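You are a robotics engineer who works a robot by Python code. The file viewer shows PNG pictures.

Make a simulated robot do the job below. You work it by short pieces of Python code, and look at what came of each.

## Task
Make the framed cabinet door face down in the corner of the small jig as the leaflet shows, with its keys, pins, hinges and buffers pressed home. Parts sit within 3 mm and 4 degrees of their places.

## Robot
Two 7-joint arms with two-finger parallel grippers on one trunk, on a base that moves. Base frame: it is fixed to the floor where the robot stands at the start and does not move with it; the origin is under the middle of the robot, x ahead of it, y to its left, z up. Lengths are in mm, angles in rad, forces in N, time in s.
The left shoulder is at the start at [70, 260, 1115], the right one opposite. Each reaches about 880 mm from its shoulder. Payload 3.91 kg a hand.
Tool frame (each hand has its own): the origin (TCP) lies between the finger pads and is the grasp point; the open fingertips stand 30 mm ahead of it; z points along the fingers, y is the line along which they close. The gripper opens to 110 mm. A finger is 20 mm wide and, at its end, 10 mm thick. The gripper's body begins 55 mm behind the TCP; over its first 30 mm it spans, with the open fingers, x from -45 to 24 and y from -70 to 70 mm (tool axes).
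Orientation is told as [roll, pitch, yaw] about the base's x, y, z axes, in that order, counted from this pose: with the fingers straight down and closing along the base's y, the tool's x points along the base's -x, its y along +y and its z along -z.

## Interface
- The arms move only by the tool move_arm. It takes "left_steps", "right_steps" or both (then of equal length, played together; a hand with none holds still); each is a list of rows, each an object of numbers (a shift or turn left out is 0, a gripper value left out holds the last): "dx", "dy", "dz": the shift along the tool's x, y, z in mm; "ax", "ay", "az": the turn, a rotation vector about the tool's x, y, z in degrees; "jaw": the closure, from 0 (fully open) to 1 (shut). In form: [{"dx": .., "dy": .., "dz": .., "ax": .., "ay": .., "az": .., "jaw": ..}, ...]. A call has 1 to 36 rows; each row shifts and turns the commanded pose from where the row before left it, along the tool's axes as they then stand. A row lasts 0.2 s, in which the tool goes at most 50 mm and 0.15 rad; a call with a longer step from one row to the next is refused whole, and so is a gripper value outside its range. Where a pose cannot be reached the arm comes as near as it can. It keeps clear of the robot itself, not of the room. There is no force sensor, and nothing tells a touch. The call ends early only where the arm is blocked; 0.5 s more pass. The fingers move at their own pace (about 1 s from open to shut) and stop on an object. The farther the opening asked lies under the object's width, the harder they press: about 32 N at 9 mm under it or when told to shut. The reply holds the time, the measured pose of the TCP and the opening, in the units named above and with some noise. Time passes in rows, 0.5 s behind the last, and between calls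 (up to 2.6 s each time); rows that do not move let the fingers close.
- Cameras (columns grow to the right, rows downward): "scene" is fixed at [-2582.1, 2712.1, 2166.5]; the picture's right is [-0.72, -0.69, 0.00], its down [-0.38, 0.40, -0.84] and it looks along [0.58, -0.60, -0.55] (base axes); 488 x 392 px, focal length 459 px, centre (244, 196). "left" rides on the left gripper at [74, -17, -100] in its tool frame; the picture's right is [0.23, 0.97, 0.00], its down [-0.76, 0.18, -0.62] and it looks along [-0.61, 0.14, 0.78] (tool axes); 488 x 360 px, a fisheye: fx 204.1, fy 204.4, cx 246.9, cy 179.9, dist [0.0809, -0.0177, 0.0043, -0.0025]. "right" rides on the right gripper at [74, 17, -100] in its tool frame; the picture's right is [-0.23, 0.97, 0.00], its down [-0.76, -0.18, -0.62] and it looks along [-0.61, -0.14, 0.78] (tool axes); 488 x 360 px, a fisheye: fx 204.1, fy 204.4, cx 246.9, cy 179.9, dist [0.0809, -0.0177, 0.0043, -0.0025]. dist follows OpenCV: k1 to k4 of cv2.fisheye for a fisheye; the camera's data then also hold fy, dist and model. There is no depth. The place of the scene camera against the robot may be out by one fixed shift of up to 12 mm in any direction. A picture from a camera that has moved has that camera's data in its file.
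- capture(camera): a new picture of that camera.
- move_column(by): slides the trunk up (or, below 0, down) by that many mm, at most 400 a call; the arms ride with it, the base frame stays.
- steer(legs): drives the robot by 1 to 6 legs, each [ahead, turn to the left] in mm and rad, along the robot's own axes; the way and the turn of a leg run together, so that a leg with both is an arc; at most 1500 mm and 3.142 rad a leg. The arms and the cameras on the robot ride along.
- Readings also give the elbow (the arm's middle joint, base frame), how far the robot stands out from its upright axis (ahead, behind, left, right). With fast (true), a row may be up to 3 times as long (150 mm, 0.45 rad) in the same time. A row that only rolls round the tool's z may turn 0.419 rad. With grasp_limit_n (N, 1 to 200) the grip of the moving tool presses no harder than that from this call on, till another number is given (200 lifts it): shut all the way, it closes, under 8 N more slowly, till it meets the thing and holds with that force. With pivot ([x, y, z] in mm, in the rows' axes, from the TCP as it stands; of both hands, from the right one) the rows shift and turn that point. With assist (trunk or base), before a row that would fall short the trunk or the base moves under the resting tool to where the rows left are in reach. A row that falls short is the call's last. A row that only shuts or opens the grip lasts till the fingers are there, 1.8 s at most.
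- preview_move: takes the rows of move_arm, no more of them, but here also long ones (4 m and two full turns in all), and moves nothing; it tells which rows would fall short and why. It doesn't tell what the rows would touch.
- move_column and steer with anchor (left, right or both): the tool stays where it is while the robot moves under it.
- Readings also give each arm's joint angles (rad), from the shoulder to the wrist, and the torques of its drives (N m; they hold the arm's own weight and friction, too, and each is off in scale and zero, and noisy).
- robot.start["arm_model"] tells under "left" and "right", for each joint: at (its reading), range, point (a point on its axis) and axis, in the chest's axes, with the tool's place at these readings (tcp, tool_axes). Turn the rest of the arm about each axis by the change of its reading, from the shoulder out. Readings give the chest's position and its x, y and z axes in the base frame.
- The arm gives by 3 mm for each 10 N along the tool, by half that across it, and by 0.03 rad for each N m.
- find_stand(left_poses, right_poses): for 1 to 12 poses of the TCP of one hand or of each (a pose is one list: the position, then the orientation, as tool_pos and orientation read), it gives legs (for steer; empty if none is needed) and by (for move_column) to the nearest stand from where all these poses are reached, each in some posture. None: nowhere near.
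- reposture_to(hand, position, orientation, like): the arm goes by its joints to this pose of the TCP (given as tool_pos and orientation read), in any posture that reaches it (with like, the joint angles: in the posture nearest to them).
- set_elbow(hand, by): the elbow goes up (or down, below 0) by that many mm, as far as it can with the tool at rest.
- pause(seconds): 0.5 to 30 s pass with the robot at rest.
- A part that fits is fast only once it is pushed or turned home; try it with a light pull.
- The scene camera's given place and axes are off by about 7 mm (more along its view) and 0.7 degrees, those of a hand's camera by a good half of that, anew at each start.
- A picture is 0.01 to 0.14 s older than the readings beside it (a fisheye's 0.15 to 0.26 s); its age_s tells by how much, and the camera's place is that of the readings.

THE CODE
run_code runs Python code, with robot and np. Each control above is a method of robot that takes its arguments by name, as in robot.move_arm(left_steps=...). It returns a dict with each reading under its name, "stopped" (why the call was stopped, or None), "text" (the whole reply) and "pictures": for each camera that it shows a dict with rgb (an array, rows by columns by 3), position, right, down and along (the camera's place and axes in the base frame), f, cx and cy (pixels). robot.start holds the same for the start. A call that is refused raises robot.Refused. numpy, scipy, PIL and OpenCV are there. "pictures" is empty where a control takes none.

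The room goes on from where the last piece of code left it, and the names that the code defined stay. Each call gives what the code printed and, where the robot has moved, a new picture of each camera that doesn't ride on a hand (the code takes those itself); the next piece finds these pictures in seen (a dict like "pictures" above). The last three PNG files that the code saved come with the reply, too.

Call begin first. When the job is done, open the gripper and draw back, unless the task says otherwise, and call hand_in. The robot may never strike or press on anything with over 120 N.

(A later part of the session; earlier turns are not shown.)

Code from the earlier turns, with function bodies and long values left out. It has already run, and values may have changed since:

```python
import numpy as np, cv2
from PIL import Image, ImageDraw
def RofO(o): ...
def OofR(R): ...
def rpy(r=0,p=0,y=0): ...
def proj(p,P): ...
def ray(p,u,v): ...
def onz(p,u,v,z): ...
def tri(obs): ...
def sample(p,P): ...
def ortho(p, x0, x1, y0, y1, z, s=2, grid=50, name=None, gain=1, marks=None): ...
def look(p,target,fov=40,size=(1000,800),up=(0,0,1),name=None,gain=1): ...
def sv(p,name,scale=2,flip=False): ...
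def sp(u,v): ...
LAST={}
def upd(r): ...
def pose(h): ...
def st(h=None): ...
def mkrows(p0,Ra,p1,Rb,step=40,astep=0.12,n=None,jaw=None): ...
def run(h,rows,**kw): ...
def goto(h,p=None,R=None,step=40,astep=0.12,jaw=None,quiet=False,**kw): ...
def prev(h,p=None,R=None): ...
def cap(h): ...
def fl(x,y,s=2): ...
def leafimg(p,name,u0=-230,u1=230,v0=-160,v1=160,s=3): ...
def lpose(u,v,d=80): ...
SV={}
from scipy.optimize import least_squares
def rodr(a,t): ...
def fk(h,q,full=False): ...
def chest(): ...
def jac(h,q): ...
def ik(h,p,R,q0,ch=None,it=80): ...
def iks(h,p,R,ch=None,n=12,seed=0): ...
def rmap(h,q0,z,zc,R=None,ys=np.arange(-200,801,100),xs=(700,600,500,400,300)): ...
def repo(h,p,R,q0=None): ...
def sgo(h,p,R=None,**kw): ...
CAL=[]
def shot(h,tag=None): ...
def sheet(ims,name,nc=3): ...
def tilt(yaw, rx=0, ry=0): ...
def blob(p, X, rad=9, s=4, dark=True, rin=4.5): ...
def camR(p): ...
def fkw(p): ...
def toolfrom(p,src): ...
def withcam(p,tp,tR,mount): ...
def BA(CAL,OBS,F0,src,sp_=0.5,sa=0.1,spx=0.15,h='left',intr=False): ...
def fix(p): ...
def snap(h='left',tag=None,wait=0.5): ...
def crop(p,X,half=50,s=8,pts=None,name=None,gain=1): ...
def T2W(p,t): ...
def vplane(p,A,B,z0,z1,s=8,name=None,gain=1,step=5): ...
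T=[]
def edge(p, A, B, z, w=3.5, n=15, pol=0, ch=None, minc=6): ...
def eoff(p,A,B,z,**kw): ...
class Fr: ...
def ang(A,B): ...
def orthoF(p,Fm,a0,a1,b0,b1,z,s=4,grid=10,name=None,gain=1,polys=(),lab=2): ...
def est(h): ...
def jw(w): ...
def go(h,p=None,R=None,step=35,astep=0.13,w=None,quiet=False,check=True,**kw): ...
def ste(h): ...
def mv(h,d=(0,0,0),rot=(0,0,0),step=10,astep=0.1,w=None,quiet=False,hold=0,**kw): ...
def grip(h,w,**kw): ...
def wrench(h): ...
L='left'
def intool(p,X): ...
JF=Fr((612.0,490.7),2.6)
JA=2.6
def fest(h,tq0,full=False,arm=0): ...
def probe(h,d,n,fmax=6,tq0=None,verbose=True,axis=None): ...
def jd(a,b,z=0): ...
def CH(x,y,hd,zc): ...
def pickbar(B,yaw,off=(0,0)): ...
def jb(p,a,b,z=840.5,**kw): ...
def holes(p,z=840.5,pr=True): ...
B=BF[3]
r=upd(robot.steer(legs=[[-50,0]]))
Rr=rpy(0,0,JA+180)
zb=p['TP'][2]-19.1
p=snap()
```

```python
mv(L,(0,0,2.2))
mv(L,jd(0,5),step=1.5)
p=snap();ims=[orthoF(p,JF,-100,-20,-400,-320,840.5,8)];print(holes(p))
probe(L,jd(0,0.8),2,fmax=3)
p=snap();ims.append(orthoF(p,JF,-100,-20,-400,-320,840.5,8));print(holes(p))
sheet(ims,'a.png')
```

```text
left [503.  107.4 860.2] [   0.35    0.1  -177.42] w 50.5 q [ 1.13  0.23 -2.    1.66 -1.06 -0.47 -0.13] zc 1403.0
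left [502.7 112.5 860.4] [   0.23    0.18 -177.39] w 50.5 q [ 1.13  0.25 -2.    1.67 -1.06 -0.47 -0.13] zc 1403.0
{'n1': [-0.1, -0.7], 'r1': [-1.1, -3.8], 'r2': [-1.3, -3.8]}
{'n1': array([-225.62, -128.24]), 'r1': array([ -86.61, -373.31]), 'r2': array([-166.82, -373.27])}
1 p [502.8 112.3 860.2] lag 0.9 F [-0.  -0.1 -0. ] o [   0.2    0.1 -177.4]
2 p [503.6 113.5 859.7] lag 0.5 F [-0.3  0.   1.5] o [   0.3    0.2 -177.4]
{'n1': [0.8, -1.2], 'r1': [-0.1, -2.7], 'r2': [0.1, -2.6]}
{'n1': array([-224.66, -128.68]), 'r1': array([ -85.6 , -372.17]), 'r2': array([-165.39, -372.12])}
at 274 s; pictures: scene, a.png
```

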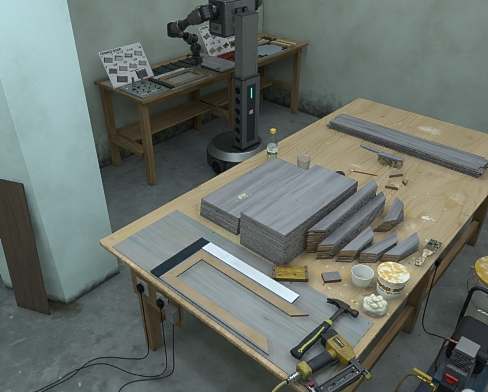

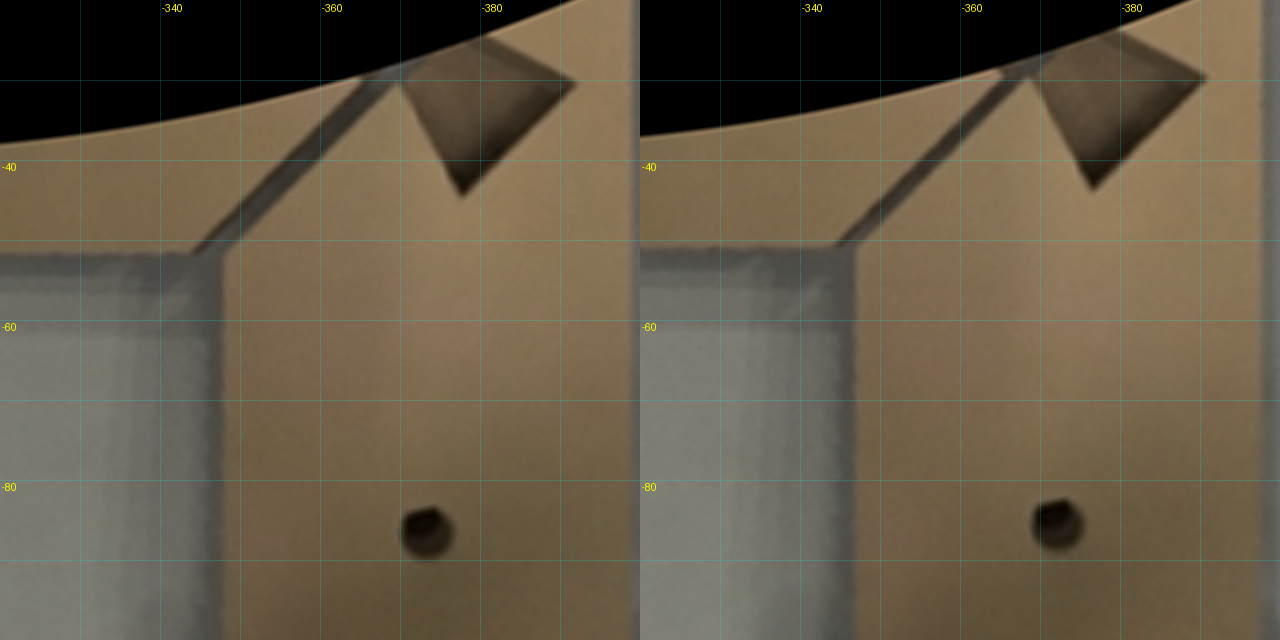

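```python
probe(L,jd(0,0.8),3,fmax=3)
p=snap();ims=[orthoF(p,JF,-100,-20,-400,-320,840.5,8)];print(holes(p))
sheet(ims,'a.png')
```

```text
1 p [502.4 114.4 860.4] lag -0.2 F [-0.2 -0.4 -1.9] o [   0.3    0.2 -177.3]
2 p [502.9 115.4 861. ] lag -0.3 F [ 0.3 -0.1 -1.2] o [   0.2    0.2 -177.4]
3 p [502.2 115.7 861. ] lag 0.1 F [ 0.2 -0.7 -2.6] o [   0.3    0.1 -177.3]
{'n1': [-0.6, -1.3], 'r1': [-1.7, -0.5], 'r2': [-2.5, -0.6]}
{'n1': array([-226.12, -128.81]), 'r1': array([ -87.2 , -369.99]), 'r2': array([-167.99, -370.09])}
at 277 s; pictures: scene, a.png
```

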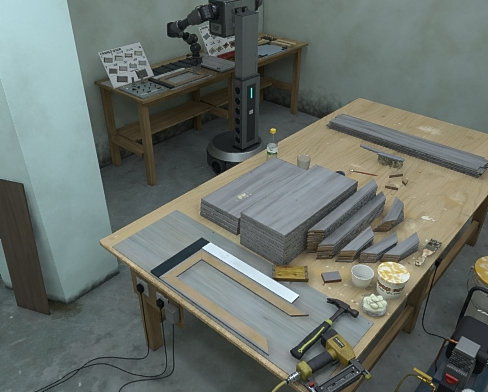

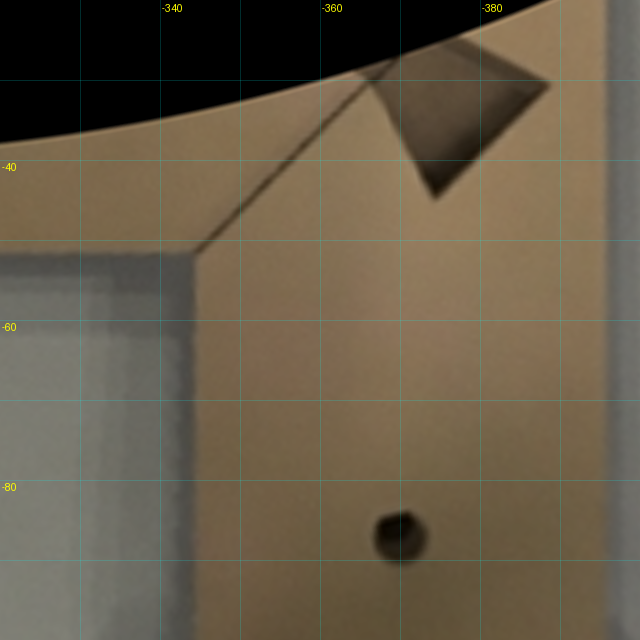

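```python
mv(L,jd(0.3,0.35,-0.5))
grip(L,60);mv(L,(0,0,40),step=10)
CORN={'FL':(-25.5,-25.5),'NL':(-225.5,-25.5),'FR':(-25.5,-369.5),'NR':(-225.5,-369.5)}
def over(a,b,z,yaw,back=35):
    R=rpy(0,0,yaw);return JF(a,b,z)-R[:,0]*back,R
def corner_view(k,yaw,z=885,back=55,w=110):
    P,R=over(*CORN[k],z,yaw,back);go(L,P,R,w=w,step=25,quiet=True);p=snap();a,b=CORN[k]
    return p,orthoF(p,JF,a-40,a+40,b-40,b+40,840.5,8,gain=1.2)
CV={};ims={}
for k,yaw in (('FR',JA+180),('NR',JA+200),('NL',JA+270),('FL',JA+270)):
    CV[k],ims[k]=corner_view(k,yaw,z=895);holes(CV[k])
sheet([ims[k] for k in ('FL','FR','NL','NR')],'a.png',2)
```

```text
left [502.2 115.9 861. ] [   0.31    0.14 -177.26] w 50.5 q [ 1.13  0.26 -2.    1.67 -1.06 -0.47 -0.13] zc 1403.0
grip 59.3
left [502.1 116.4 900. ] [   0.29    0.19 -177.25] w 59.3 q [ 1.2   0.27 -1.97  1.79 -1.15 -0.46 -0.03] zc 1403.0
{'h2': [-1.2, 0.3], 'n1': [-1.8, 0.5], 'r1': [-1.9, 0.9], 'r2': [-1.7, 0.8]}
{}
{'h1': [-1.9, 0.5], 'l1': [-1.9, 0.6], 'l2': [-1.6, 0.7], 'n1': [-2.6, 1.0]}
{'h1': [-0.4, 0.7], 'l1': [-0.1, 0.4], 'l2': [0.5, 0.3], 'n1': [-0.4, 1.2]}
at 289 s; pictures: scene, a.png
```

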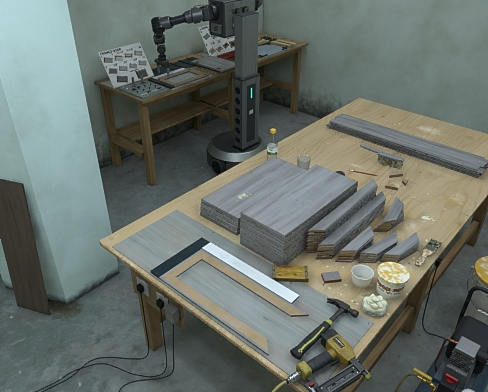

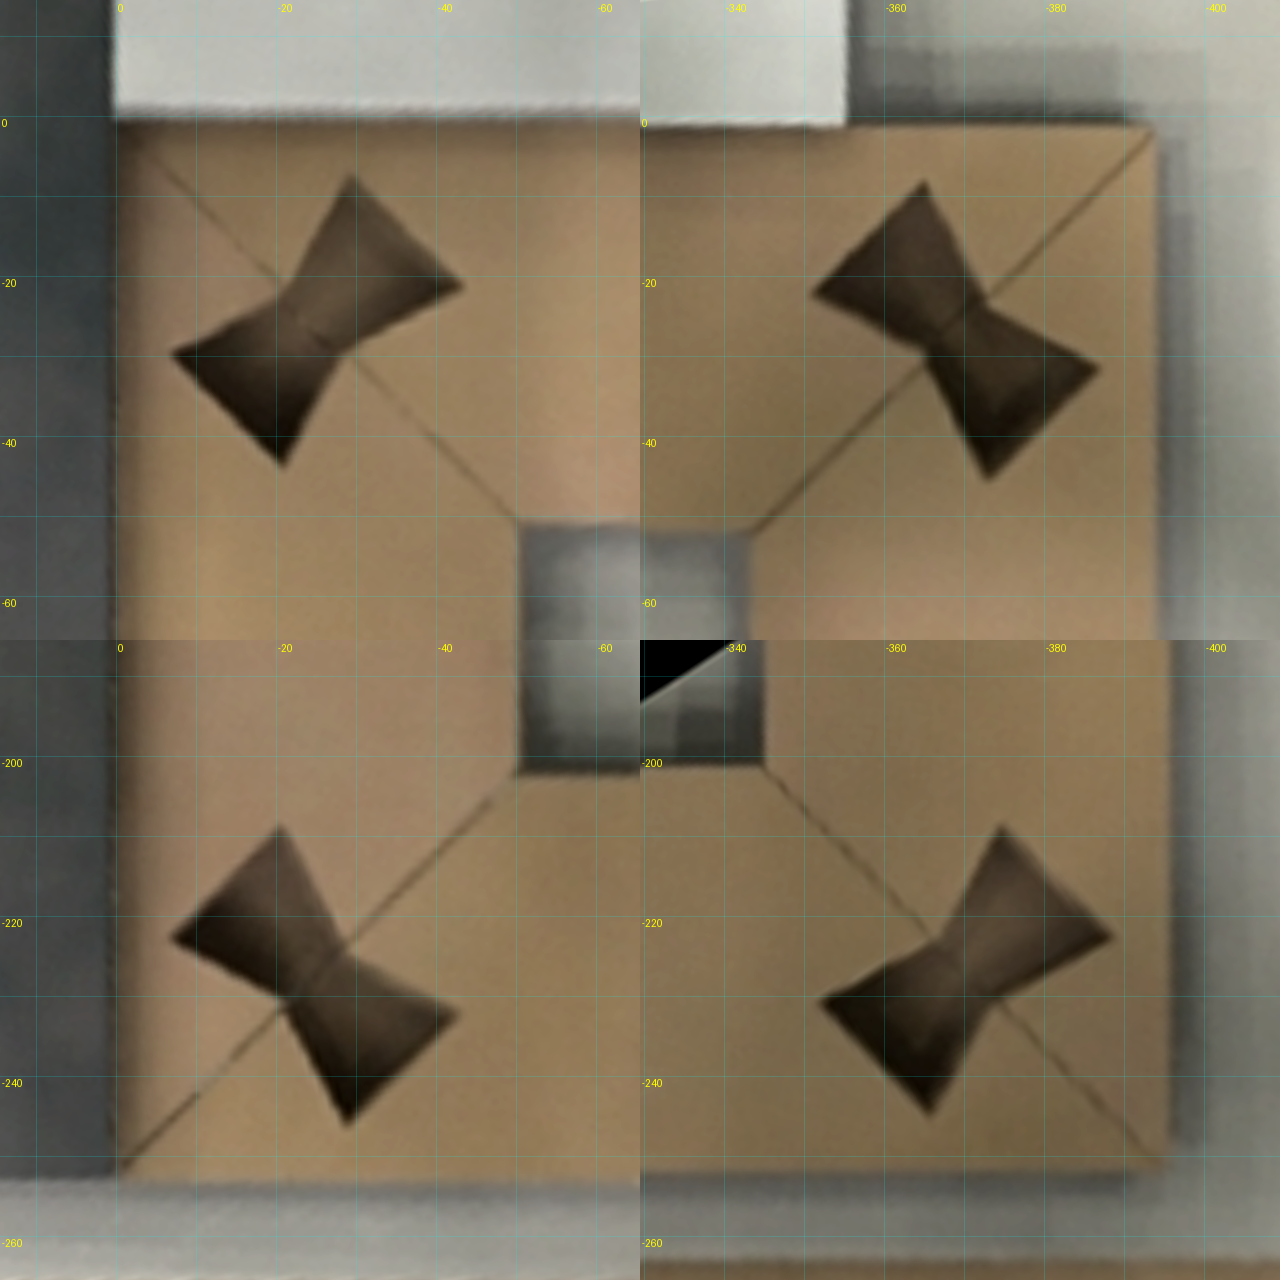

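```python
mv(L,(0,0,50),step=25)
K=[]
for q,R in [([400,600,910],rpy(0,0,JA+270)),([420,600,900],rpy(0,0,JA+360)),([430,610,900],tilt(JA+360,0,-35))]:
    go(L,q,R,step=25);K.append(snap())
sheet([crop(p,[398,607,850],36,9,gain=1.5) for p in K]+[crop(T[2],[394,713,850],36,9,gain=1.5)],'a.png',2)
```

```text
left [590.5 410.9 946.3] [  0.36   0.01 -86.99] w 110.1 q [ 1.4   0.9  -2.03  1.63 -0.98 -0.15  0.77] zc 1402.4
left [400.8 599.6 909.2] [  0.25   0.01 -87.45] w 110.1 q [ 1.25  1.44 -2.15  1.69 -0.68 -0.13  0.24] zc 1398.2
left [420.4 600.5 901.8] [0.01 0.43 2.7 ] w 110.1 q [ 1.14  1.39 -2.01  1.61 -0.71 -0.11  1.82] zc 1400.8
left [430.7 610.3 898.8] [ -1.76 -35.14   3.21] w 110.1 q [ 0.79  1.48 -2.13  1.67  0.39 -0.18  1.6 ] zc 1400.8
at 299 s; pictures: scene, a.png
```

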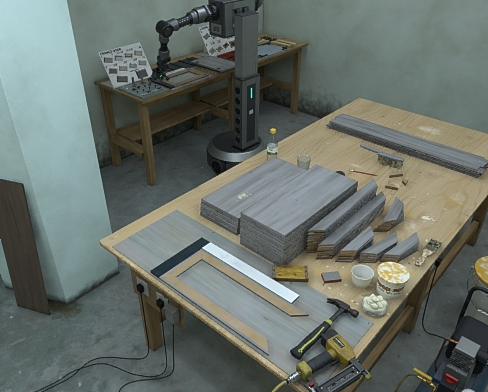

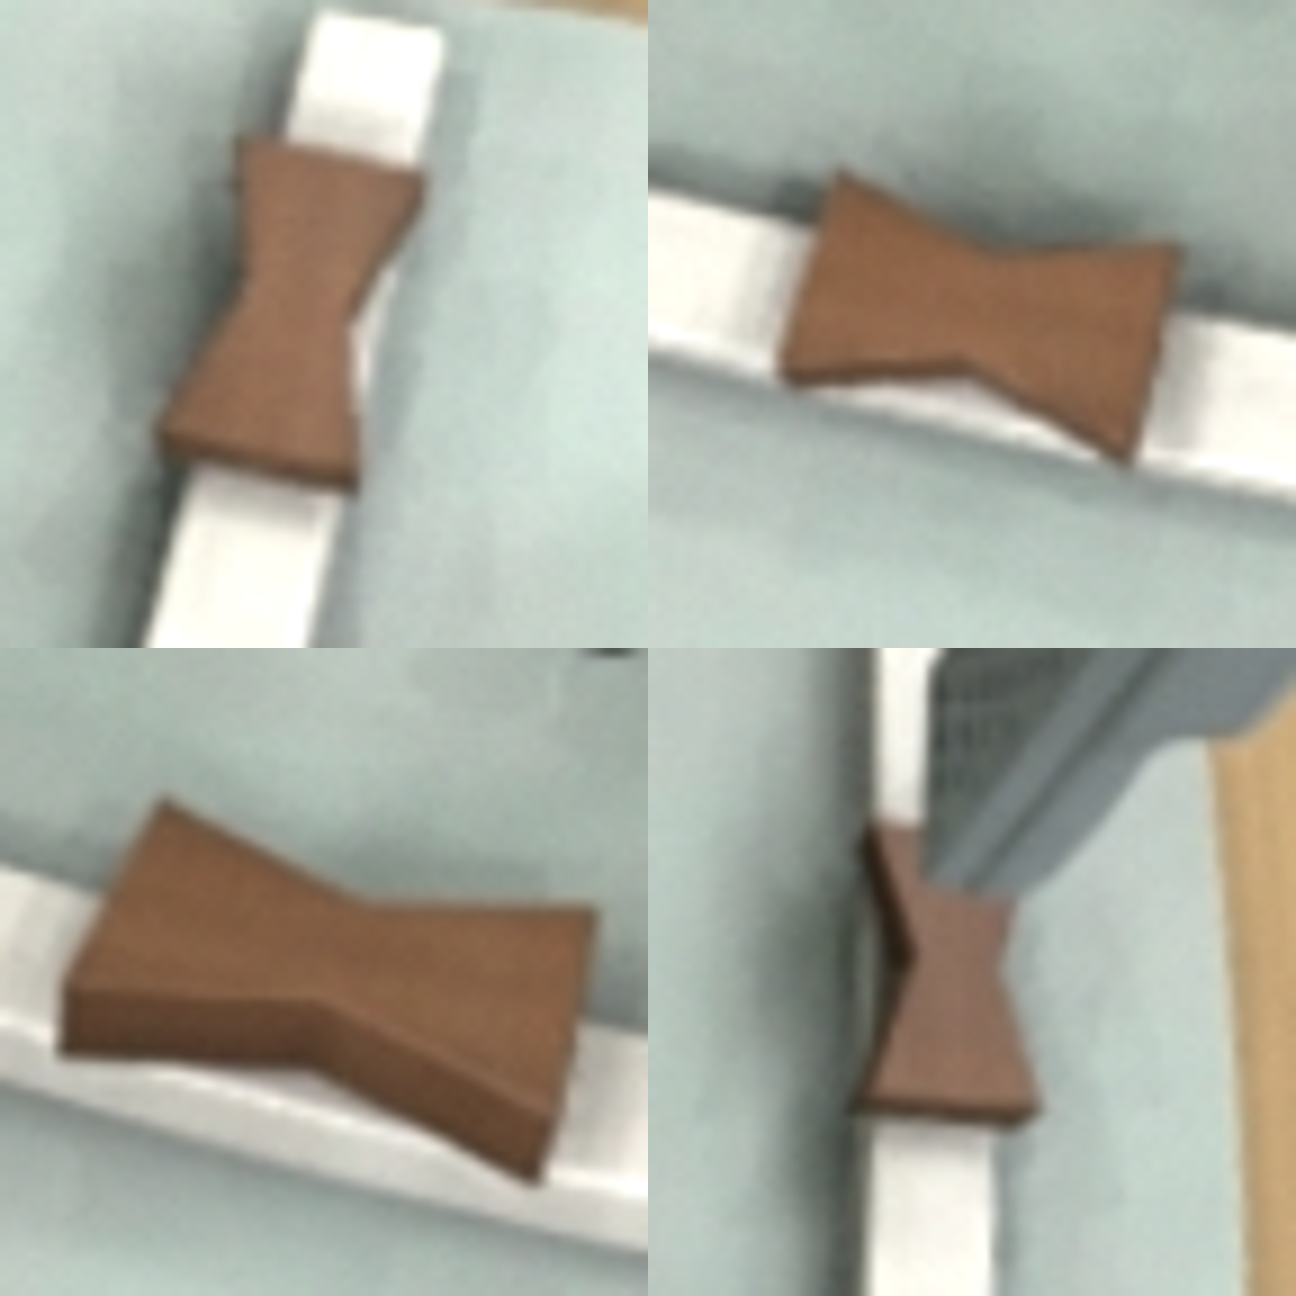

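```python
def uncrop(p,X,half,s,cx,cy):
    u,v=proj(p,X);u=int(round(u));v=int(round(v));return (p,u+half-cx/s-0.5,v+half-cy/s-0.5)
X=[398,607,850];off=[(0,0),(648,0),(0,648)]
C={'A':[(236,138),(1184,246),(599,908)],'B':[(427,175),(1132,455),(552,1115)],'C':[(360,472),(780,370),(66,985)],'D':[(157,428),(838,168),(163,795)]}
KP={}
for k,v in C.items():
    KP[k],e=tri([uncrop(K[i],X,36,9,v[i][0]-off[i][0],v[i][1]-off[i][1]) for i in range(3)]);print(k,KP[k],e)
print([np.linalg.norm(KP[a]-KP[b]).round(2) for a,b in ('AB','BC','CD','DA')])
for a,b in (((66,985),(58,1055)),((552,1115),(541,1188)),((315,1000),(310,1072))):
    P=onz(*uncrop(K[2],X,36,9,a[0],a[1]-648),KP['C'][2]);_,u,v=uncrop(K[2],X,36,9,b[0],b[1]-648);d=ray(K[2],u,v);o=K[2]['position']
    t=((P-o)[:2]@d[:2])/(d[:2]@d[:2]);print(P,o+t*d)
ims=[]
for k in CORN:
    p=CV[k];a,b=CORN[k]
    ims.append(crop(p,JF(a,b,840.5),30,10,gain=2))
ims.append(crop(CAL[15],[712,52,844],30,10,gain=1.7));ims.append(crop(SV['f1'],JF(-20,-365,840.5),30,10,gain=1.7))
sheet(ims,'a.png',3)
```

```text
A [410.68 590.59 849.47] [0.18, 0.43, 0.33]
B [391.14 590.03 849.9 ] [0.54, 0.63, 0.39]
C [389.79 620.91 850.02] [0.65, 0.48, 0.29]
D [408.72 622.05 850.69] [0.38, 0.22, 0.25]
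[np.float64(19.55), np.float64(30.92), np.float64(18.98), np.float64(31.55)]
[389.67 621.17 850.02] [389.56 621.45 843.31]
[391.14 590.41 850.02] [391.14 589.86 842.99]
[394.94 606.54 850.02] [395.01 606.14 843.11]
at 299 s; pictures: a.png
```

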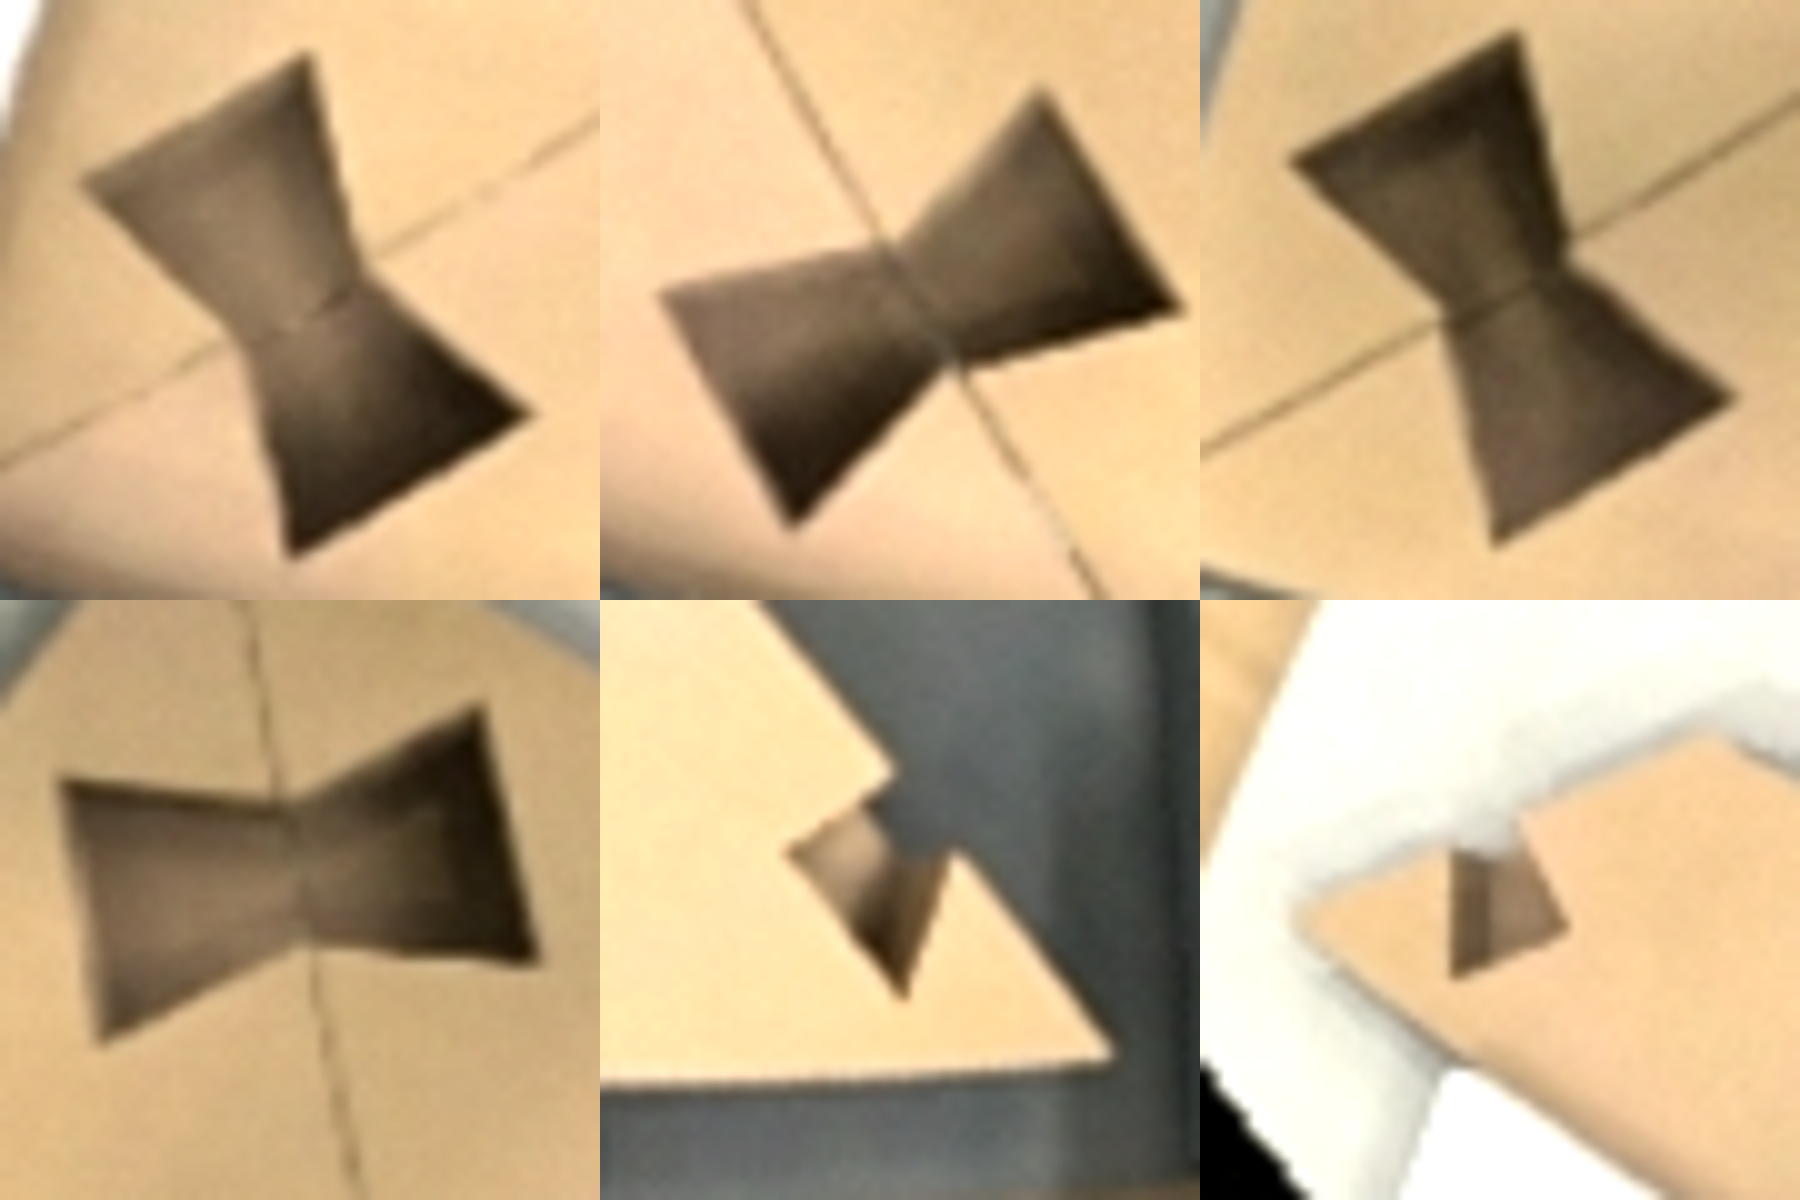

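```python
src8='''
def touch(h,d=(0,0,-0.7),n=12,fmax=4.5,verbose=True,pre=None):
    # steps along d until both the force and the lag tell a touch; returns contact position, and lag
    d=np.array(d,float);u=d/np.linalg.norm(d);s=np.linalg.norm(d);p0,Ra=est(h);t=Ra.T@d
    TQ=[np.array(LAST[h+'_joint torques'])];Z=[p0@u];out=[]
    for i in range(n):
        r=run(h,[dict(dx=float(t[0]),dy=float(t[1]),dz=float(t[2]))]);p,R=est(h);Z.append(p@u)
        F=fest(h,np.mean(TQ[:3],0));TQ.append(np.array(LAST[h+'_joint torques']))
        lags=np.arange(len(Z))*s-np.array(Z);lag=lags[-1]-np.mean(lags[:3])
        out.append('%.1f/%.1f/%.1f'%(p@np.abs(u),lag,-F@u))
        if r['stopped'] or (-F@u>fmax and lag>0.15*fmax) or -F@u>2*fmax or lag>2+0.3*fmax: break
    if verbose: print('pos/lag/F',' '.join(out),'F',F.round(1))
    return p,lag,F
'''
open('h8.py','w').write(src8); exec(src8)
go(L,[410,640,930],rpy(0,0,JA),step=20)
Rr=rpy(0,0,JA-90)
go(L,[397.5,660,900],Rr,w=0)
go(L,[397.5,660,878],Rr,step=8)
pp,lag,F_=touch(L)
mv(L,(0,0,25))
```

```text
left [411.7 640.2 929.9] [-0.12  0.32  2.62] w 110.1 q [ 1.09  1.48 -1.87  1.57 -0.8  -0.04  1.7 ] zc 1399.7
left [397.5 660.2 900. ] [  0.08   0.22 -87.6 ] w 0.0 q [ 1.09  1.44 -2.02  1.46 -0.64  0.02  0.1 ] zc 1401.3
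left [396.2 659.  878.1] [  0.05   0.17 -87.42] w 0.0 q [ 1.07  1.38 -2.09  1.41 -0.55  0.04  0.13] zc 1402.7
pos/lag/F 878.0/0.3/2.6 876.3/-0.5/1.0 876.3/0.2/-1.8 875.1/-0.2/1.6 875.1/0.4/-1.1 873.6/-0.4/-0.3 873.7/0.4/-2.0 873.7/1.1/-0.0 873.8/1.9/3.3 873.1/2.0/5.9 F [-0.   3.   5.9]
left [396.2 659.  895.9] [  0.11   0.25 -87.49] w 0.0 q [ 1.1   1.42 -2.06  1.46 -0.61  0.02  0.12] zc 1402.7
at 309 s; pictures: scene
```

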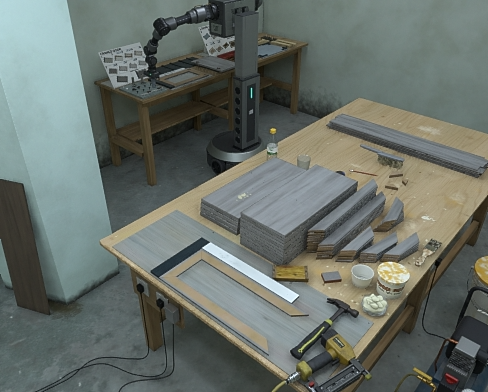

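```python
src9='''
def bow(Lk,W,N): return np.array([[Lk/2,W/2],[0,N/2],[-Lk/2,W/2],[-Lk/2,-W/2],[0,-N/2],[Lk/2,-W/2]]) # ccw
def place2(poly,x,y,z,a):
    c,s=np.cos(np.radians(a)),np.sin(np.radians(a));q=poly@np.array([[c,s],[-s,c]])+[x,y];return np.c_[q,np.full(len(q),z)]
def lum(p,ch=(.3,.5,.2)): return (p['rgb'].astype(np.float32)@np.array(ch,np.float32))
def occl(p,P,boxes):
    # P world points hidden by tool-frame boxes?
    o=(p['position']-p['TP'])@p['TR'];Q=(P-p['TP'])@p['TR'];D=Q-o;hid=np.zeros(len(P),bool)
    for lo,hi in boxes:
        with np.errstate(divide='ignore',invalid='ignore'):
            t1=(np.array(lo)-o)/D;t2=(np.array(hi)-o)/D
        tn=np.minimum(t1,t2).max(1);tf=np.maximum(t1,t2).min(1);hid|=(tn<tf)&(tn<1)&(tf>0)
    return hid
def fboxes(p,m=1.5):
    w=p['w']/2;B=[([-45,-75,-120],[27,75,-52])]
    for sg in (1,-1):
        for t,z0,z1 in ((10,5,30),(19,-60,11)):
            a,b=sorted([sg*(w-m+0.5),sg*(w+t+m)]);B.append(([-10-m,a,z0],[10+m,b,z1+m]))
    return B
def efit(p,model,x0,sig,img=None,boxes=None,rng=(3,1.8,1.2),minc=3,sp=1.0,trim=1.5,dbg=None):
    # model(x)-> list of (A,B,pol): pol=+1: brighter on the right of A->B as seen from above
    img=lum(p) if img is None else img;x=np.array(x0,float);sig=np.array(sig,float);fr=sig>0;boxes=fboxes(p) if boxes is None else boxes
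    for it,rg in enumerate(rng):
        segs=model(x,x);idx=[];ts=[]
        for k,(A,B,pol) in enumerate(segs):
            Ls=np.linalg.norm(B-A)
            if Ls<2*trim+0.5: continue
            for t in np.arange(trim,Ls-trim+1e-6,sp): idx.append(k);ts.append(t/Ls)
        idx=np.array(idx);ts=np.array(ts)[:,None];xr=x.copy()
        def pts(x,dt=0):
            sg=model(x,xr);A=np.array([s[0] for s in sg])[idx];B=np.array([s[1] for s in sg])[idx];return A+(B-A)*(ts+dt)
        P=pts(x);uv=proj(p,P);tg=proj(p,pts(x,1e-3))-uv;tg/=np.linalg.norm(tg,axis=1)[:,None];nn=np.c_[-tg[:,1],tg[:,0]]
        pol=np.array([s[2] for s in segs])[idx];ok=~occl(p,P,boxes)&(uv[:,0]>5)&(uv[:,0]<482)&(uv[:,1]>4)&(uv[:,1]<355)&(np.hypot(uv[:,0]-246.9,uv[:,1]-179.9)<235)
        s=np.arange(-rg-1.5,rg+1.51,0.1);G=uv[:,None]+s[None,:,None]*nn[:,None]
        a=np.mean([cv2.remap(img,(G[...,0]+o*tg[:,0:1]).astype(np.float32),(G[...,1]+o*tg[:,1:2]).astype(np.float32),cv2.INTER_CUBIC) for o in(-.5,0,.5)],0)
        g=np.gradient(cv2.GaussianBlur(a,(0,1),sigmaX=3),0.1,axis=1);g=np.where(pol[:,None]==0,np.abs(g),g*pol[:,None])
        gi=g*(np.abs(s)<=rg);i=gi.argmax(1);gm=gi.max(1);ww=np.clip(g-0.6*gm[:,None],0,None)*(np.abs(s[None]-s[i][:,None])<1.2);o=(ww*s).sum(1)/(ww.sum(1)+1e-9)
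        ok&=(gm>minc)&(np.abs(s[i])<rg-0.05);tgt=uv+o[:,None]*nn;wt=np.clip(gm/15,0.2,1)
        if ok.sum()<6: return None
        def res(z):
            xx=x.copy();xx[fr]=z;return np.r_[(((proj(p,pts(xx))-tgt)*nn).sum(1)*wt)[ok]/0.2,(z-np.array(x0)[fr])/sig[fr]]
        so=least_squares(res,x[fr],loss='soft_l1');x[fr]=so.x
    sd=np.zeros(len(x));sd[fr]=np.sqrt(np.diag(np.linalg.inv(so.jac.T@so.jac)))
    if dbg is not None: dbg.update(P=pts(x),ok=ok,tgt=tgt,sd=sd,rms=float(np.sqrt(np.mean(so.fun[:ok.sum()]**2))*0.2),n=int(ok.sum()))
    return x
def show(p,dbg,half=30,s=10,gain=1.5,X=None):
    X=dbg['P'].mean(0) if X is None else X;im=crop(p,X,half,s,gain=gain).rotate(180);d=ImageDraw.Draw(im);u,v=np.round(proj(p,X))
    for q,t,o in zip(proj(p,dbg['P']),dbg['tgt'],dbg['ok']):
        a,b=(q-[u-half,v-half]+.5)*s;d.ellipse([a-1,b-1,a+1,b+1],fill=(255,0,0))
        if o: a,b=(t-[u-half,v-half]+.5)*s;d.ellipse([a-1,b-1,a+1,b+1],fill=(0,255,0))
    return im.rotate(180)
def pocket_model(x,xr):
    P=place2(bow(*x[4:7]),*x[:4]);return [(P[i],P[(i+1)%6],1) for i in range(6)]
def key_model(p,Tk=7.0,top=False):
    def m(x,xr):
        P=place2(bow(*x[4:7]),*x[:4]);Q=place2(bow(*xr[4:7]),*xr[:4]);out=[]
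        for i in range(6):
            e=Q[(i+1)%6]-Q[i];n=np.array([e[1],-e[0],0]);vis=n@(p['position']-Q[i])>0;dz=np.array([0,0,-Tk if vis else 0])
            out.append((P[i]+dz,P[(i+1)%6]+dz,1))
        return out
    return m
'''
open('h9.py','w').write(src9); exec(src9)
PA={'FL':-45,'NR':-45,'FR':45,'NL':45};ims=[]
for k in CORN:
    dbg={};x=efit(CV[k],pocket_model,[*JF(*CORN[k]),840.5,JA+PA[k],31.8,19.8,10.5],[3,3,0,3,1,1,1],dbg=dbg,rng=(3.5,2,1.2))
    print(k,JF.inv(x[:2]),x,dbg['rms'],dbg['n']);ims.append(show(CV[k],dbg,s=8))
for p in K:
    dbg={};x=efit(p,key_model(p),[400.1,605.9,850,92.7,31.2,19.2,10],[3,3,0,3,1,1,1],dbg=dbg)
    print(x,dbg['rms'],dbg['n']);ims.append(show(p,dbg,s=8))
sheet(ims[2:],'a.png',3)
```

```text
FL [-25.61 -25.03] [587.55 464.53 840.5  -42.29  32.02  20.05  10.43] 0.17324652021061437 92
NL [-227.54  -24.8 ] [385.82 455.6  840.5   45.66  32.32  20.21  10.43] 0.28859669349786343 91
FR [ -26.89 -368.96] [601.88 120.9  840.5   45.89  32.37  20.19  10.25] 0.2606482340489033 92
NR [-226.85 -370.25] [402.18 110.54 840.5  -43.29  31.97  20.16  10.57] 0.2319859215498867 92
[400.91 605.55 850.    92.52  31.8   19.98  11.39] 0.24788037267644622 86
[400.23 606.08 850.    92.46  32.15  19.42  11.13] 0.15974759953855938 84
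[399.93 606.13 850.    92.56  31.81  19.44  10.03] 0.14887818583148177 90
at 309 s; pictures: a.png
```

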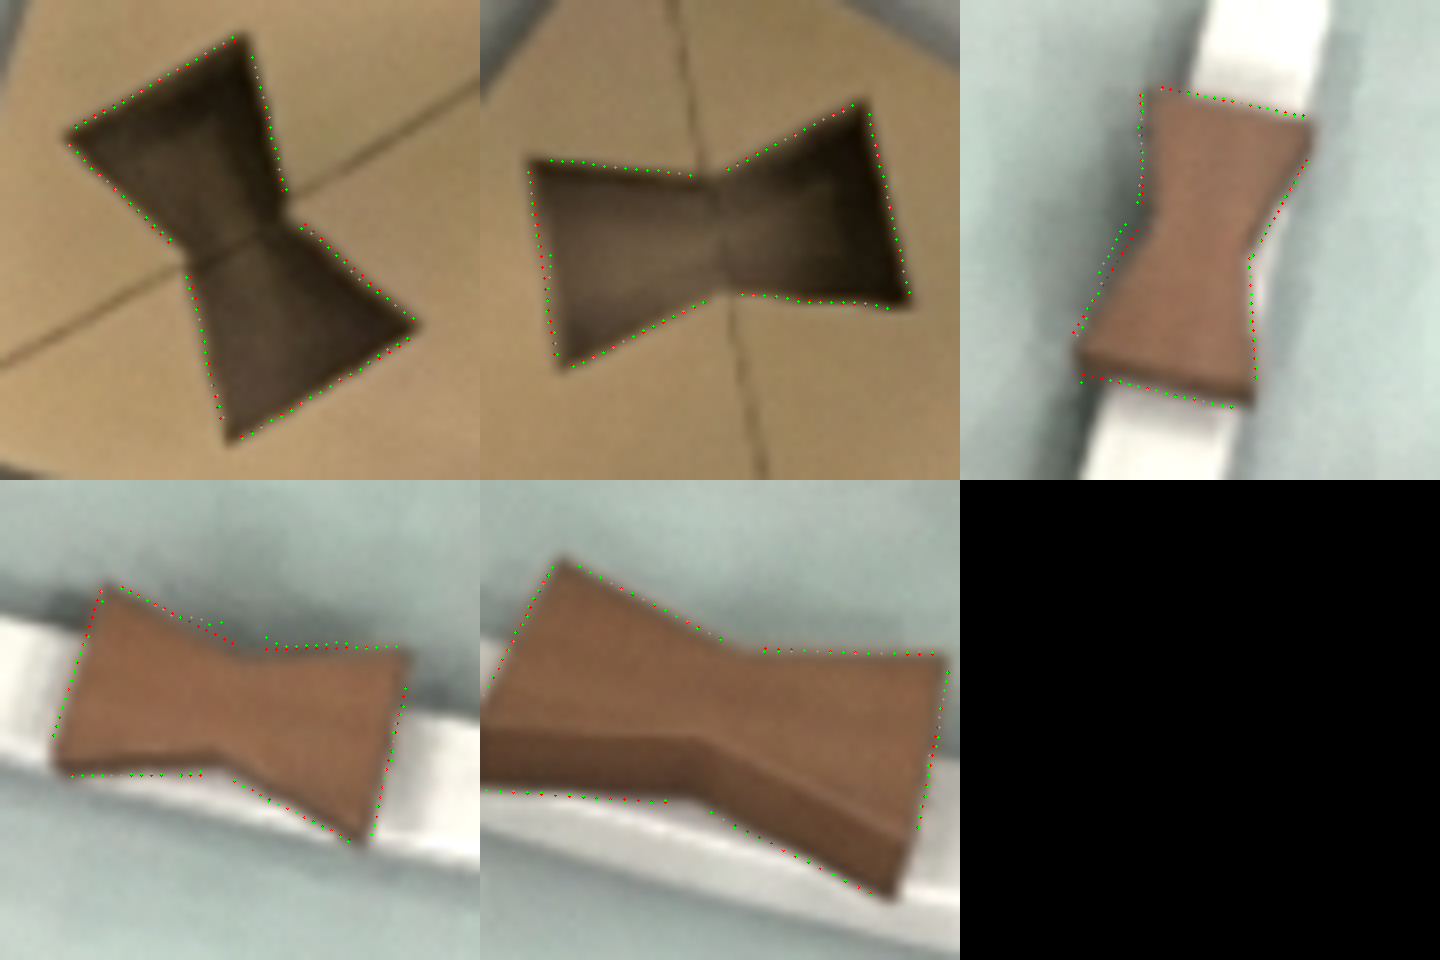

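```python
def pocket2(x,xr):
    # x: cx,cy,z,ang,gap,shear
    B=bow(32.0,20.1,10.4);out=[]
    for sg,ids in ((1,(4,5,0,1)),(-1,(1,2,3,4))):
        P=place2(B[list(ids)]+sg*np.array([x[4],x[5]])/2,*x[:4]);out+=[(P[i],P[i+1],1) for i in range(3)]
    return out
for k in CORN:
    dbg={};x=efit(CV[k],pocket2,[*JF(*CORN[k]),840.5,JA+PA[k],0,0],[3,3,0,0.5,1,1],dbg=dbg,rng=(3.5,2,1.2))
    print(k,JF.inv(x[:2]),x[3]-JA,'gap,shear',x[4:],round(dbg['rms'],2),dbg['n'],dbg['sd'])
```

```text
FL [-25.61 -25.03] -45.001148307313514 gap,shear [0.02 0.06] 0.17 92 [0.03 0.03 0.   0.21 0.05 0.09]
NL [-227.56  -24.79] 45.04654969095877 gap,shear [ 0.3  -0.96] 0.16 92 [0.03 0.03 0.   0.22 0.06 0.09]
FR [ -26.89 -368.97] 45.03893402905175 gap,shear [ 0.35 -0.86] 0.13 92 [0.02 0.03 0.   0.2  0.05 0.09]
NR [-226.86 -370.25] -45.01447293627351 gap,shear [-0.1  -0.41] 0.21 92 [0.03 0.03 0.   0.21 0.06 0.09]
at 309 s; pictures: none, as the robot has not moved
```

```python
def pk(p,k,x0=None):
    dbg={};x=efit(p,pocket2,[*(JF(*CORN[k]) if x0 is None else x0),840.5,JA+PA[k],0,0],[3,3,0,0.3,1,1],dbg=dbg,rng=(4,2,1.2))
    if x is None: print(k,'none');return None
    print(k,JF.inv(x[:2]),'gap,shear',x[4:],round(dbg['rms'],2),dbg['n']);return x
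go(L,[390,480,930],rpy(0,0,JA-130),step=25)
Rr=rpy(0,0,JA-180)
go(L,JF(-268,-95,900),Rr)
go(L,JF(-267,-95,863),Rr,step=10)
p=snap();pk(p,'NL');print(JF.inv(p['TP']),'edge',holes(p))
orthoF(p,JF,-290,-130,-190,30,840.5,4,name='a.png');
```

```text
left [390.7 480.4 931.5] [   0.03    0.05 -127.21] w 0.0 q [ 1.18  1.37 -2.04  2.05 -0.8  -0.43 -0.12] zc 1403.9
left [349.6 383.8 900.3] [   0.1    -0.05 -177.05] w 0.0 q [ 1.09  1.14 -2.16  2.2  -0.72 -0.71 -0.72] zc 1399.1
left [349.6 383.  863.4] [   0.1    -0.11 -177.5 ] w 0.0 q [ 0.99  1.09 -2.15  2.09 -0.6  -0.7  -0.82] zc 1399.1
NL [-226.34  -25.23] gap,shear [ 0.29 -0.85] 0.17 92
{'n1': [-1.2, 0.6], 'n2': [-1.3, 1.1]}
[-267.13  -95.88] edge {'n1': array([-226.67, -126.93]), 'n2': array([-226.78, -266.36])}
at 315 s; pictures: scene, a.png
```

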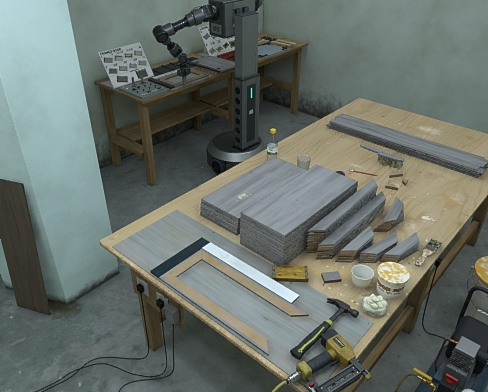

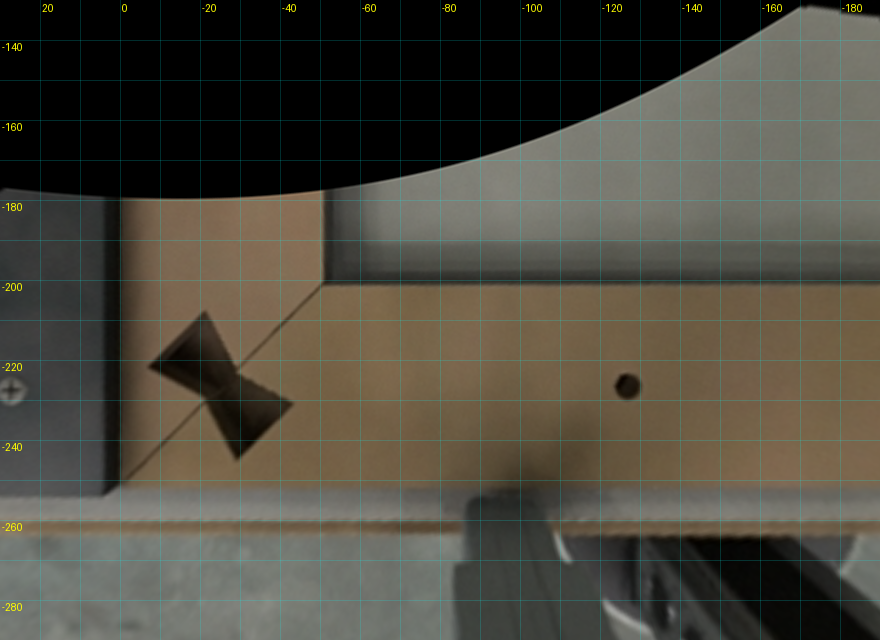

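```python
mv(L,jd(3.5,0),step=2)
tq=np.array(LAST['left_joint torques'])
for i in range(10):
    mv(L,jd(0.5,0),quiet=True);p=snap(wait=0);x=pk(p,'NL');print('   in tool',intool(p,x[:3]),'F',fest(L,tq).round(1))
    if x[5]>-0.25 or fest(L,tq)[0]<-5: break
```

```text
left [353.9 382.4 862.3] [   0.1    -0.03 -177.49] w 0.0 q [ 1.    1.09 -2.15  2.08 -0.61 -0.7  -0.81] zc 1399.0
NL [-225.79  -26.04] gap,shear [ 0.15 -0.83] 0.1 92
   in tool [ 36.89 -70.49  21.67] F [ 0.1 -0.1  0.7]
NL [-226.03  -25.06] gap,shear [ 0.17 -0.81] 0.12 92
   in tool [ 36.79 -70.67  21.96] F [ 0.  -0.5 -0.1]
NL [-226.97  -25.38] gap,shear [ 0.18 -0.6 ] 0.14 92
   in tool [ 35.93 -70.57  21.99] F [-2.9 -0.5  0.8]
NL [-227.01  -25.42] gap,shear [ 0.11 -0.06] 0.18 92
   in tool [ 35.37 -70.9   22.46] F [-2.4 -0.8  0. ]
at 318 s; pictures: scene
```

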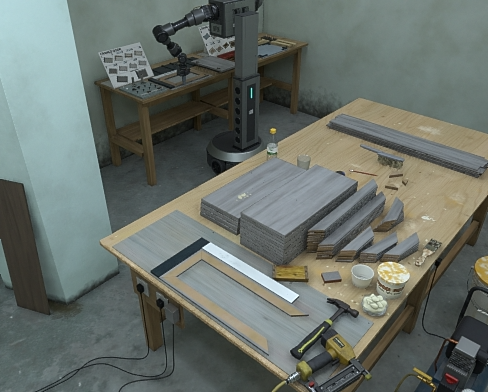

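```python
mv(L,jd(-4,0),step=3);mv(L,(0,0,35),step=15)
for k,yaw in (('FR',JA+180),('NR',JA+180)):
    CV[k],_=corner_view(k,yaw,z=890,back=45,w=60);pk(CV[k],k)
ste(L)
```

```text
left [352.  383.2 862.6] [   0.13   -0.03 -177.47] w 0.0 q [ 0.99  1.09 -2.15  2.09 -0.61 -0.7  -0.82] zc 1399.0
left [352.  382.7 899. ] [   0.2     0.   -177.46] w 0.0 q [ 1.07  1.14 -2.13  2.2  -0.73 -0.71 -0.73] zc 1399.0
FR [ -25.38 -368.93] gap,shear [0.1  0.15] 0.11 92
NR [-225.76 -370.66] gap,shear [-0.03 -1.15] 0.12 92
left [358.7 109.2 892.1] [  -0.1    -0.21 -177.43] w 59.5 q [ 1.1   0.12 -2.15  2.09 -1.25 -0.72  0.47] zc 1404.1
at 326 s; pictures: scene
```

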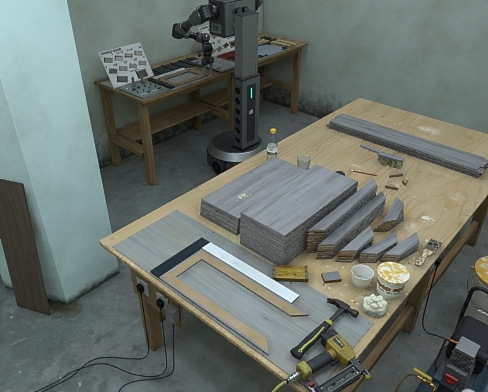

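```python
Rr=rpy(0,0,JA-90)
go(L,JF(-180,-412,900),Rr,w=0,step=20)
go(L,JF(-180,-411,863),Rr,step=10)
p=snap();pk(p,'NR');c=JF.inv(p['TP']);e=eoff(p,JF(-205,-395),JF(-245,-395),840.5,ch=[1,0,-1],minc=2);print(c,'edge',-395-e,holes(p))
orthoF(p,JF,-270,-110,-440,-300,840.5,4,name='a.png');
```

```text
left [451.1  71.1 899.3] [  0.1   -0.03 -87.61] w 0.0 q [ 1.14  0.14 -1.96  1.85 -1.25 -0.53  1.75] zc 1403.9
left [449.9  71.3 863.1] [ -0.03   0.04 -87.03] w 0.0 q [ 1.07  0.14 -1.98  1.74 -1.18 -0.57  1.64] zc 1403.9
NR [-225.5  -370.59] gap,shear [-0.21 -1.15] 0.24 91
{'r1': [-0.4, -0.9], 'r2': [-0.3, -1.2]}
[-181.   -411.51] edge -396.46427964366967 {'r1': array([ -85.86, -370.4 ]), 'r2': array([-165.78, -370.66])}
at 331 s; pictures: scene, a.png
```

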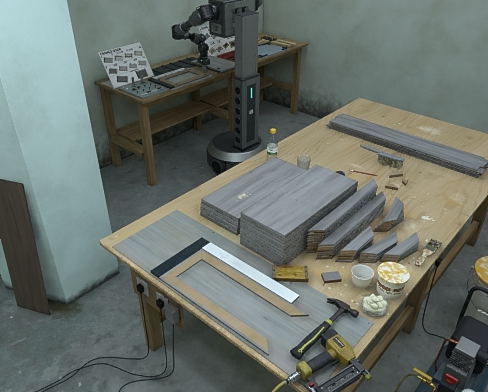

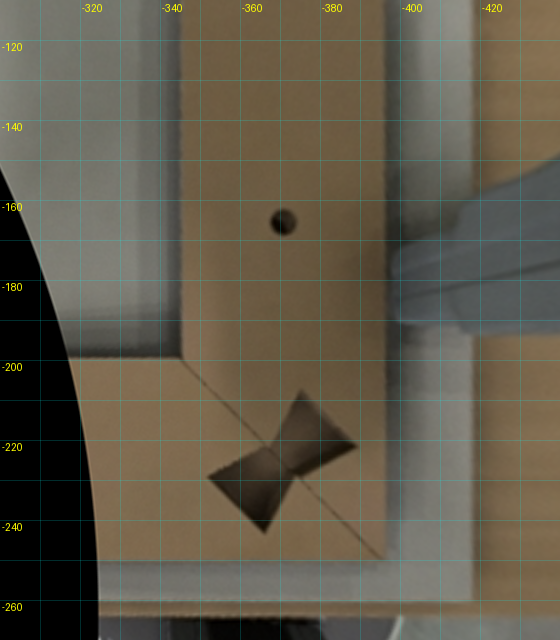

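```python
mv(L,jd(0,3.5),step=2)
tq=np.array(LAST['left_joint torques'])
for i in range(12):
    mv(L,jd(0,0.4),quiet=True);p=snap(wait=0);x=pk(p,'NR');print('   in tool',intool(p,x[:3]),'F',fest(L,tq).round(1))
    if x[5]>-0.35 or fest(L,tq)[1]<-5: break
mv(L,jd(0,-4),step=3);mv(L,(0,0,35),step=15)
for k,yaw in (('FR',JA+270),('NL',JA+270),('FL',JA+270)):
    CV[k],_=corner_view(k,yaw,z=900,back=45,w=60);pk(CV[k],k)
```

```text
left [450.5  75.5 863.1] [  0.01   0.06 -87.12] w 0.0 q [ 1.07  0.15 -1.98  1.75 -1.17 -0.57  1.64] zc 1403.9
NR [-225.04 -370.05] gap,shear [ 0.1  -1.12] 0.22 92
   in tool [ 37.73 -44.65  22.65] F [ 0.  -0.2  0. ]
NR [-225.77 -369.01] gap,shear [-0.11 -1.14] 0.17 92
   in tool [ 37.23 -44.44  22.47] F [ 0.2 -0.1 -0.8]
NR [-225.75 -369.92] gap,shear [-0.11 -1.11] 0.15 92
   in tool [ 36.51 -44.48  22.57] F [-0.3 -0.   1.1]
NR [-225.71 -370.  ] gap,shear [-0.16 -1.16] 0.14 92
   in tool [ 36.71 -44.61  22.68] F [-0.2 -0.   0.5]
NR [-226.24 -369.73] gap,shear [-0.07 -1.13] 0.15 92
   in tool [ 36.4  -44.21  22.47] F [ 0.3 -1.1  1.7]
NR [-225.71 -368.41] gap,shear [-0.29 -0.87] 0.11 92
   in tool [ 36.48 -43.89  22.16] F [-0.  -1.9  1.8]
NR [-226.05 -368.62] gap,shear [-0.17  0.2 ] 0.14 92
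   in tool [ 36.22 -44.22  22.16] F [-0.3 -2.1  0.7]
left [448.9  74.5 861.8] [  0.01   0.06 -87.05] w 0.0 q [ 1.08  0.15 -2.    1.75 -1.16 -0.56  1.65] zc 1400.7
left [450.2  74.8 898.6] [  0.08   0.   -87.05] w 0.0 q [ 1.14  0.15 -1.96  1.86 -1.25 -0.54  1.76] zc 1400.7
FR [ -24.85 -369.53] gap,shear [ 0.   -0.04] 0.17 92
NL [-227.56  -25.41] gap,shear [ 0.16 -0.3 ] 0.15 92
FL [-25.42 -24.68] gap,shear [ 0.11 -0.02] 0.1 92
at 346 s; pictures: scene
```

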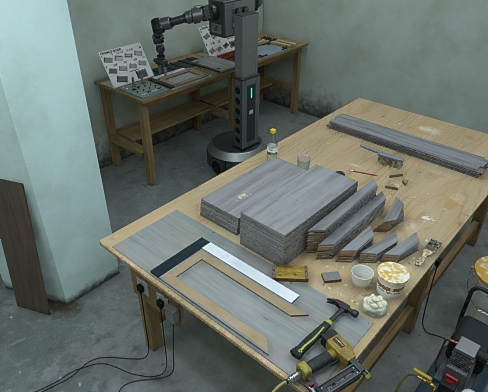

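```python
KD=(31.7,19.5,10.0)
def redch(p): return -lum(p,(1,-1,0))*2
def fitkey(p,x0,img=None,rng=(4,2,1.2),sig=(3,3,0,4,0,0,0)):
    dbg={};x=efit(p,key_model(p),[*x0,*KD],sig,dbg=dbg,img=redch(p) if img is None else img,rng=rng);return x,dbg
def yawof(R): return np.degrees(OofR(R))[2]
def wrap(a,m=360): return (a+m/2)%m-m/2
mv(L,(0,0,30),step=15)
Rr=rpy(0,0,-87.45)
go(L,[400.2,606,910],Rr,w=32,step=25)
go(L,[400.2,606,886],Rr,step=10)
p=snap();x,dbg=fitkey(p,[400.2,606,850,92.5]);print(x,dbg['rms'],dbg['n'],intool(p,x[:3]),wrap(x[3]-yawof(p['TR']),180))
x2,dbg2=fitkey(p,[400.2,606,850,92.5],img=lum(p));print(x2,dbg2['rms'],dbg2['n'],intool(p,x2[:3]))
sheet([show(p,dbg,half=40,s=8),show(p,dbg2,half=40,s=8)],'a.png')
```

```text
left [591.9 420.1 930.2] [  0.02   0.09 -87.27] w 60.1 q [ 1.33  0.9  -1.97  1.57 -0.98 -0.15  0.7 ] zc 1401.6
left [400.9 606.4 909. ] [  0.01  -0.03 -87.3 ] w 31.8 q [ 1.17  1.44 -2.07  1.66 -0.68 -0.12  0.23] zc 1401.5
left [399.7 605.6 886.4] [ -0.11  -0.1  -87.63] w 31.8 q [ 1.15  1.38 -2.15  1.6  -0.59 -0.1   0.23] zc 1403.5
[401.34 605.07 850.    92.61  31.7   19.5   10.  ] 0.2654726877893845 86 [-0.37  0.97 36.65] 0.2445405679105761
[401.45 605.19 850.    92.38  31.7   19.5   10.  ] 0.2851143360475268 78 [-0.27  1.09 36.65]
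at 351 s; pictures: scene, a.png
```

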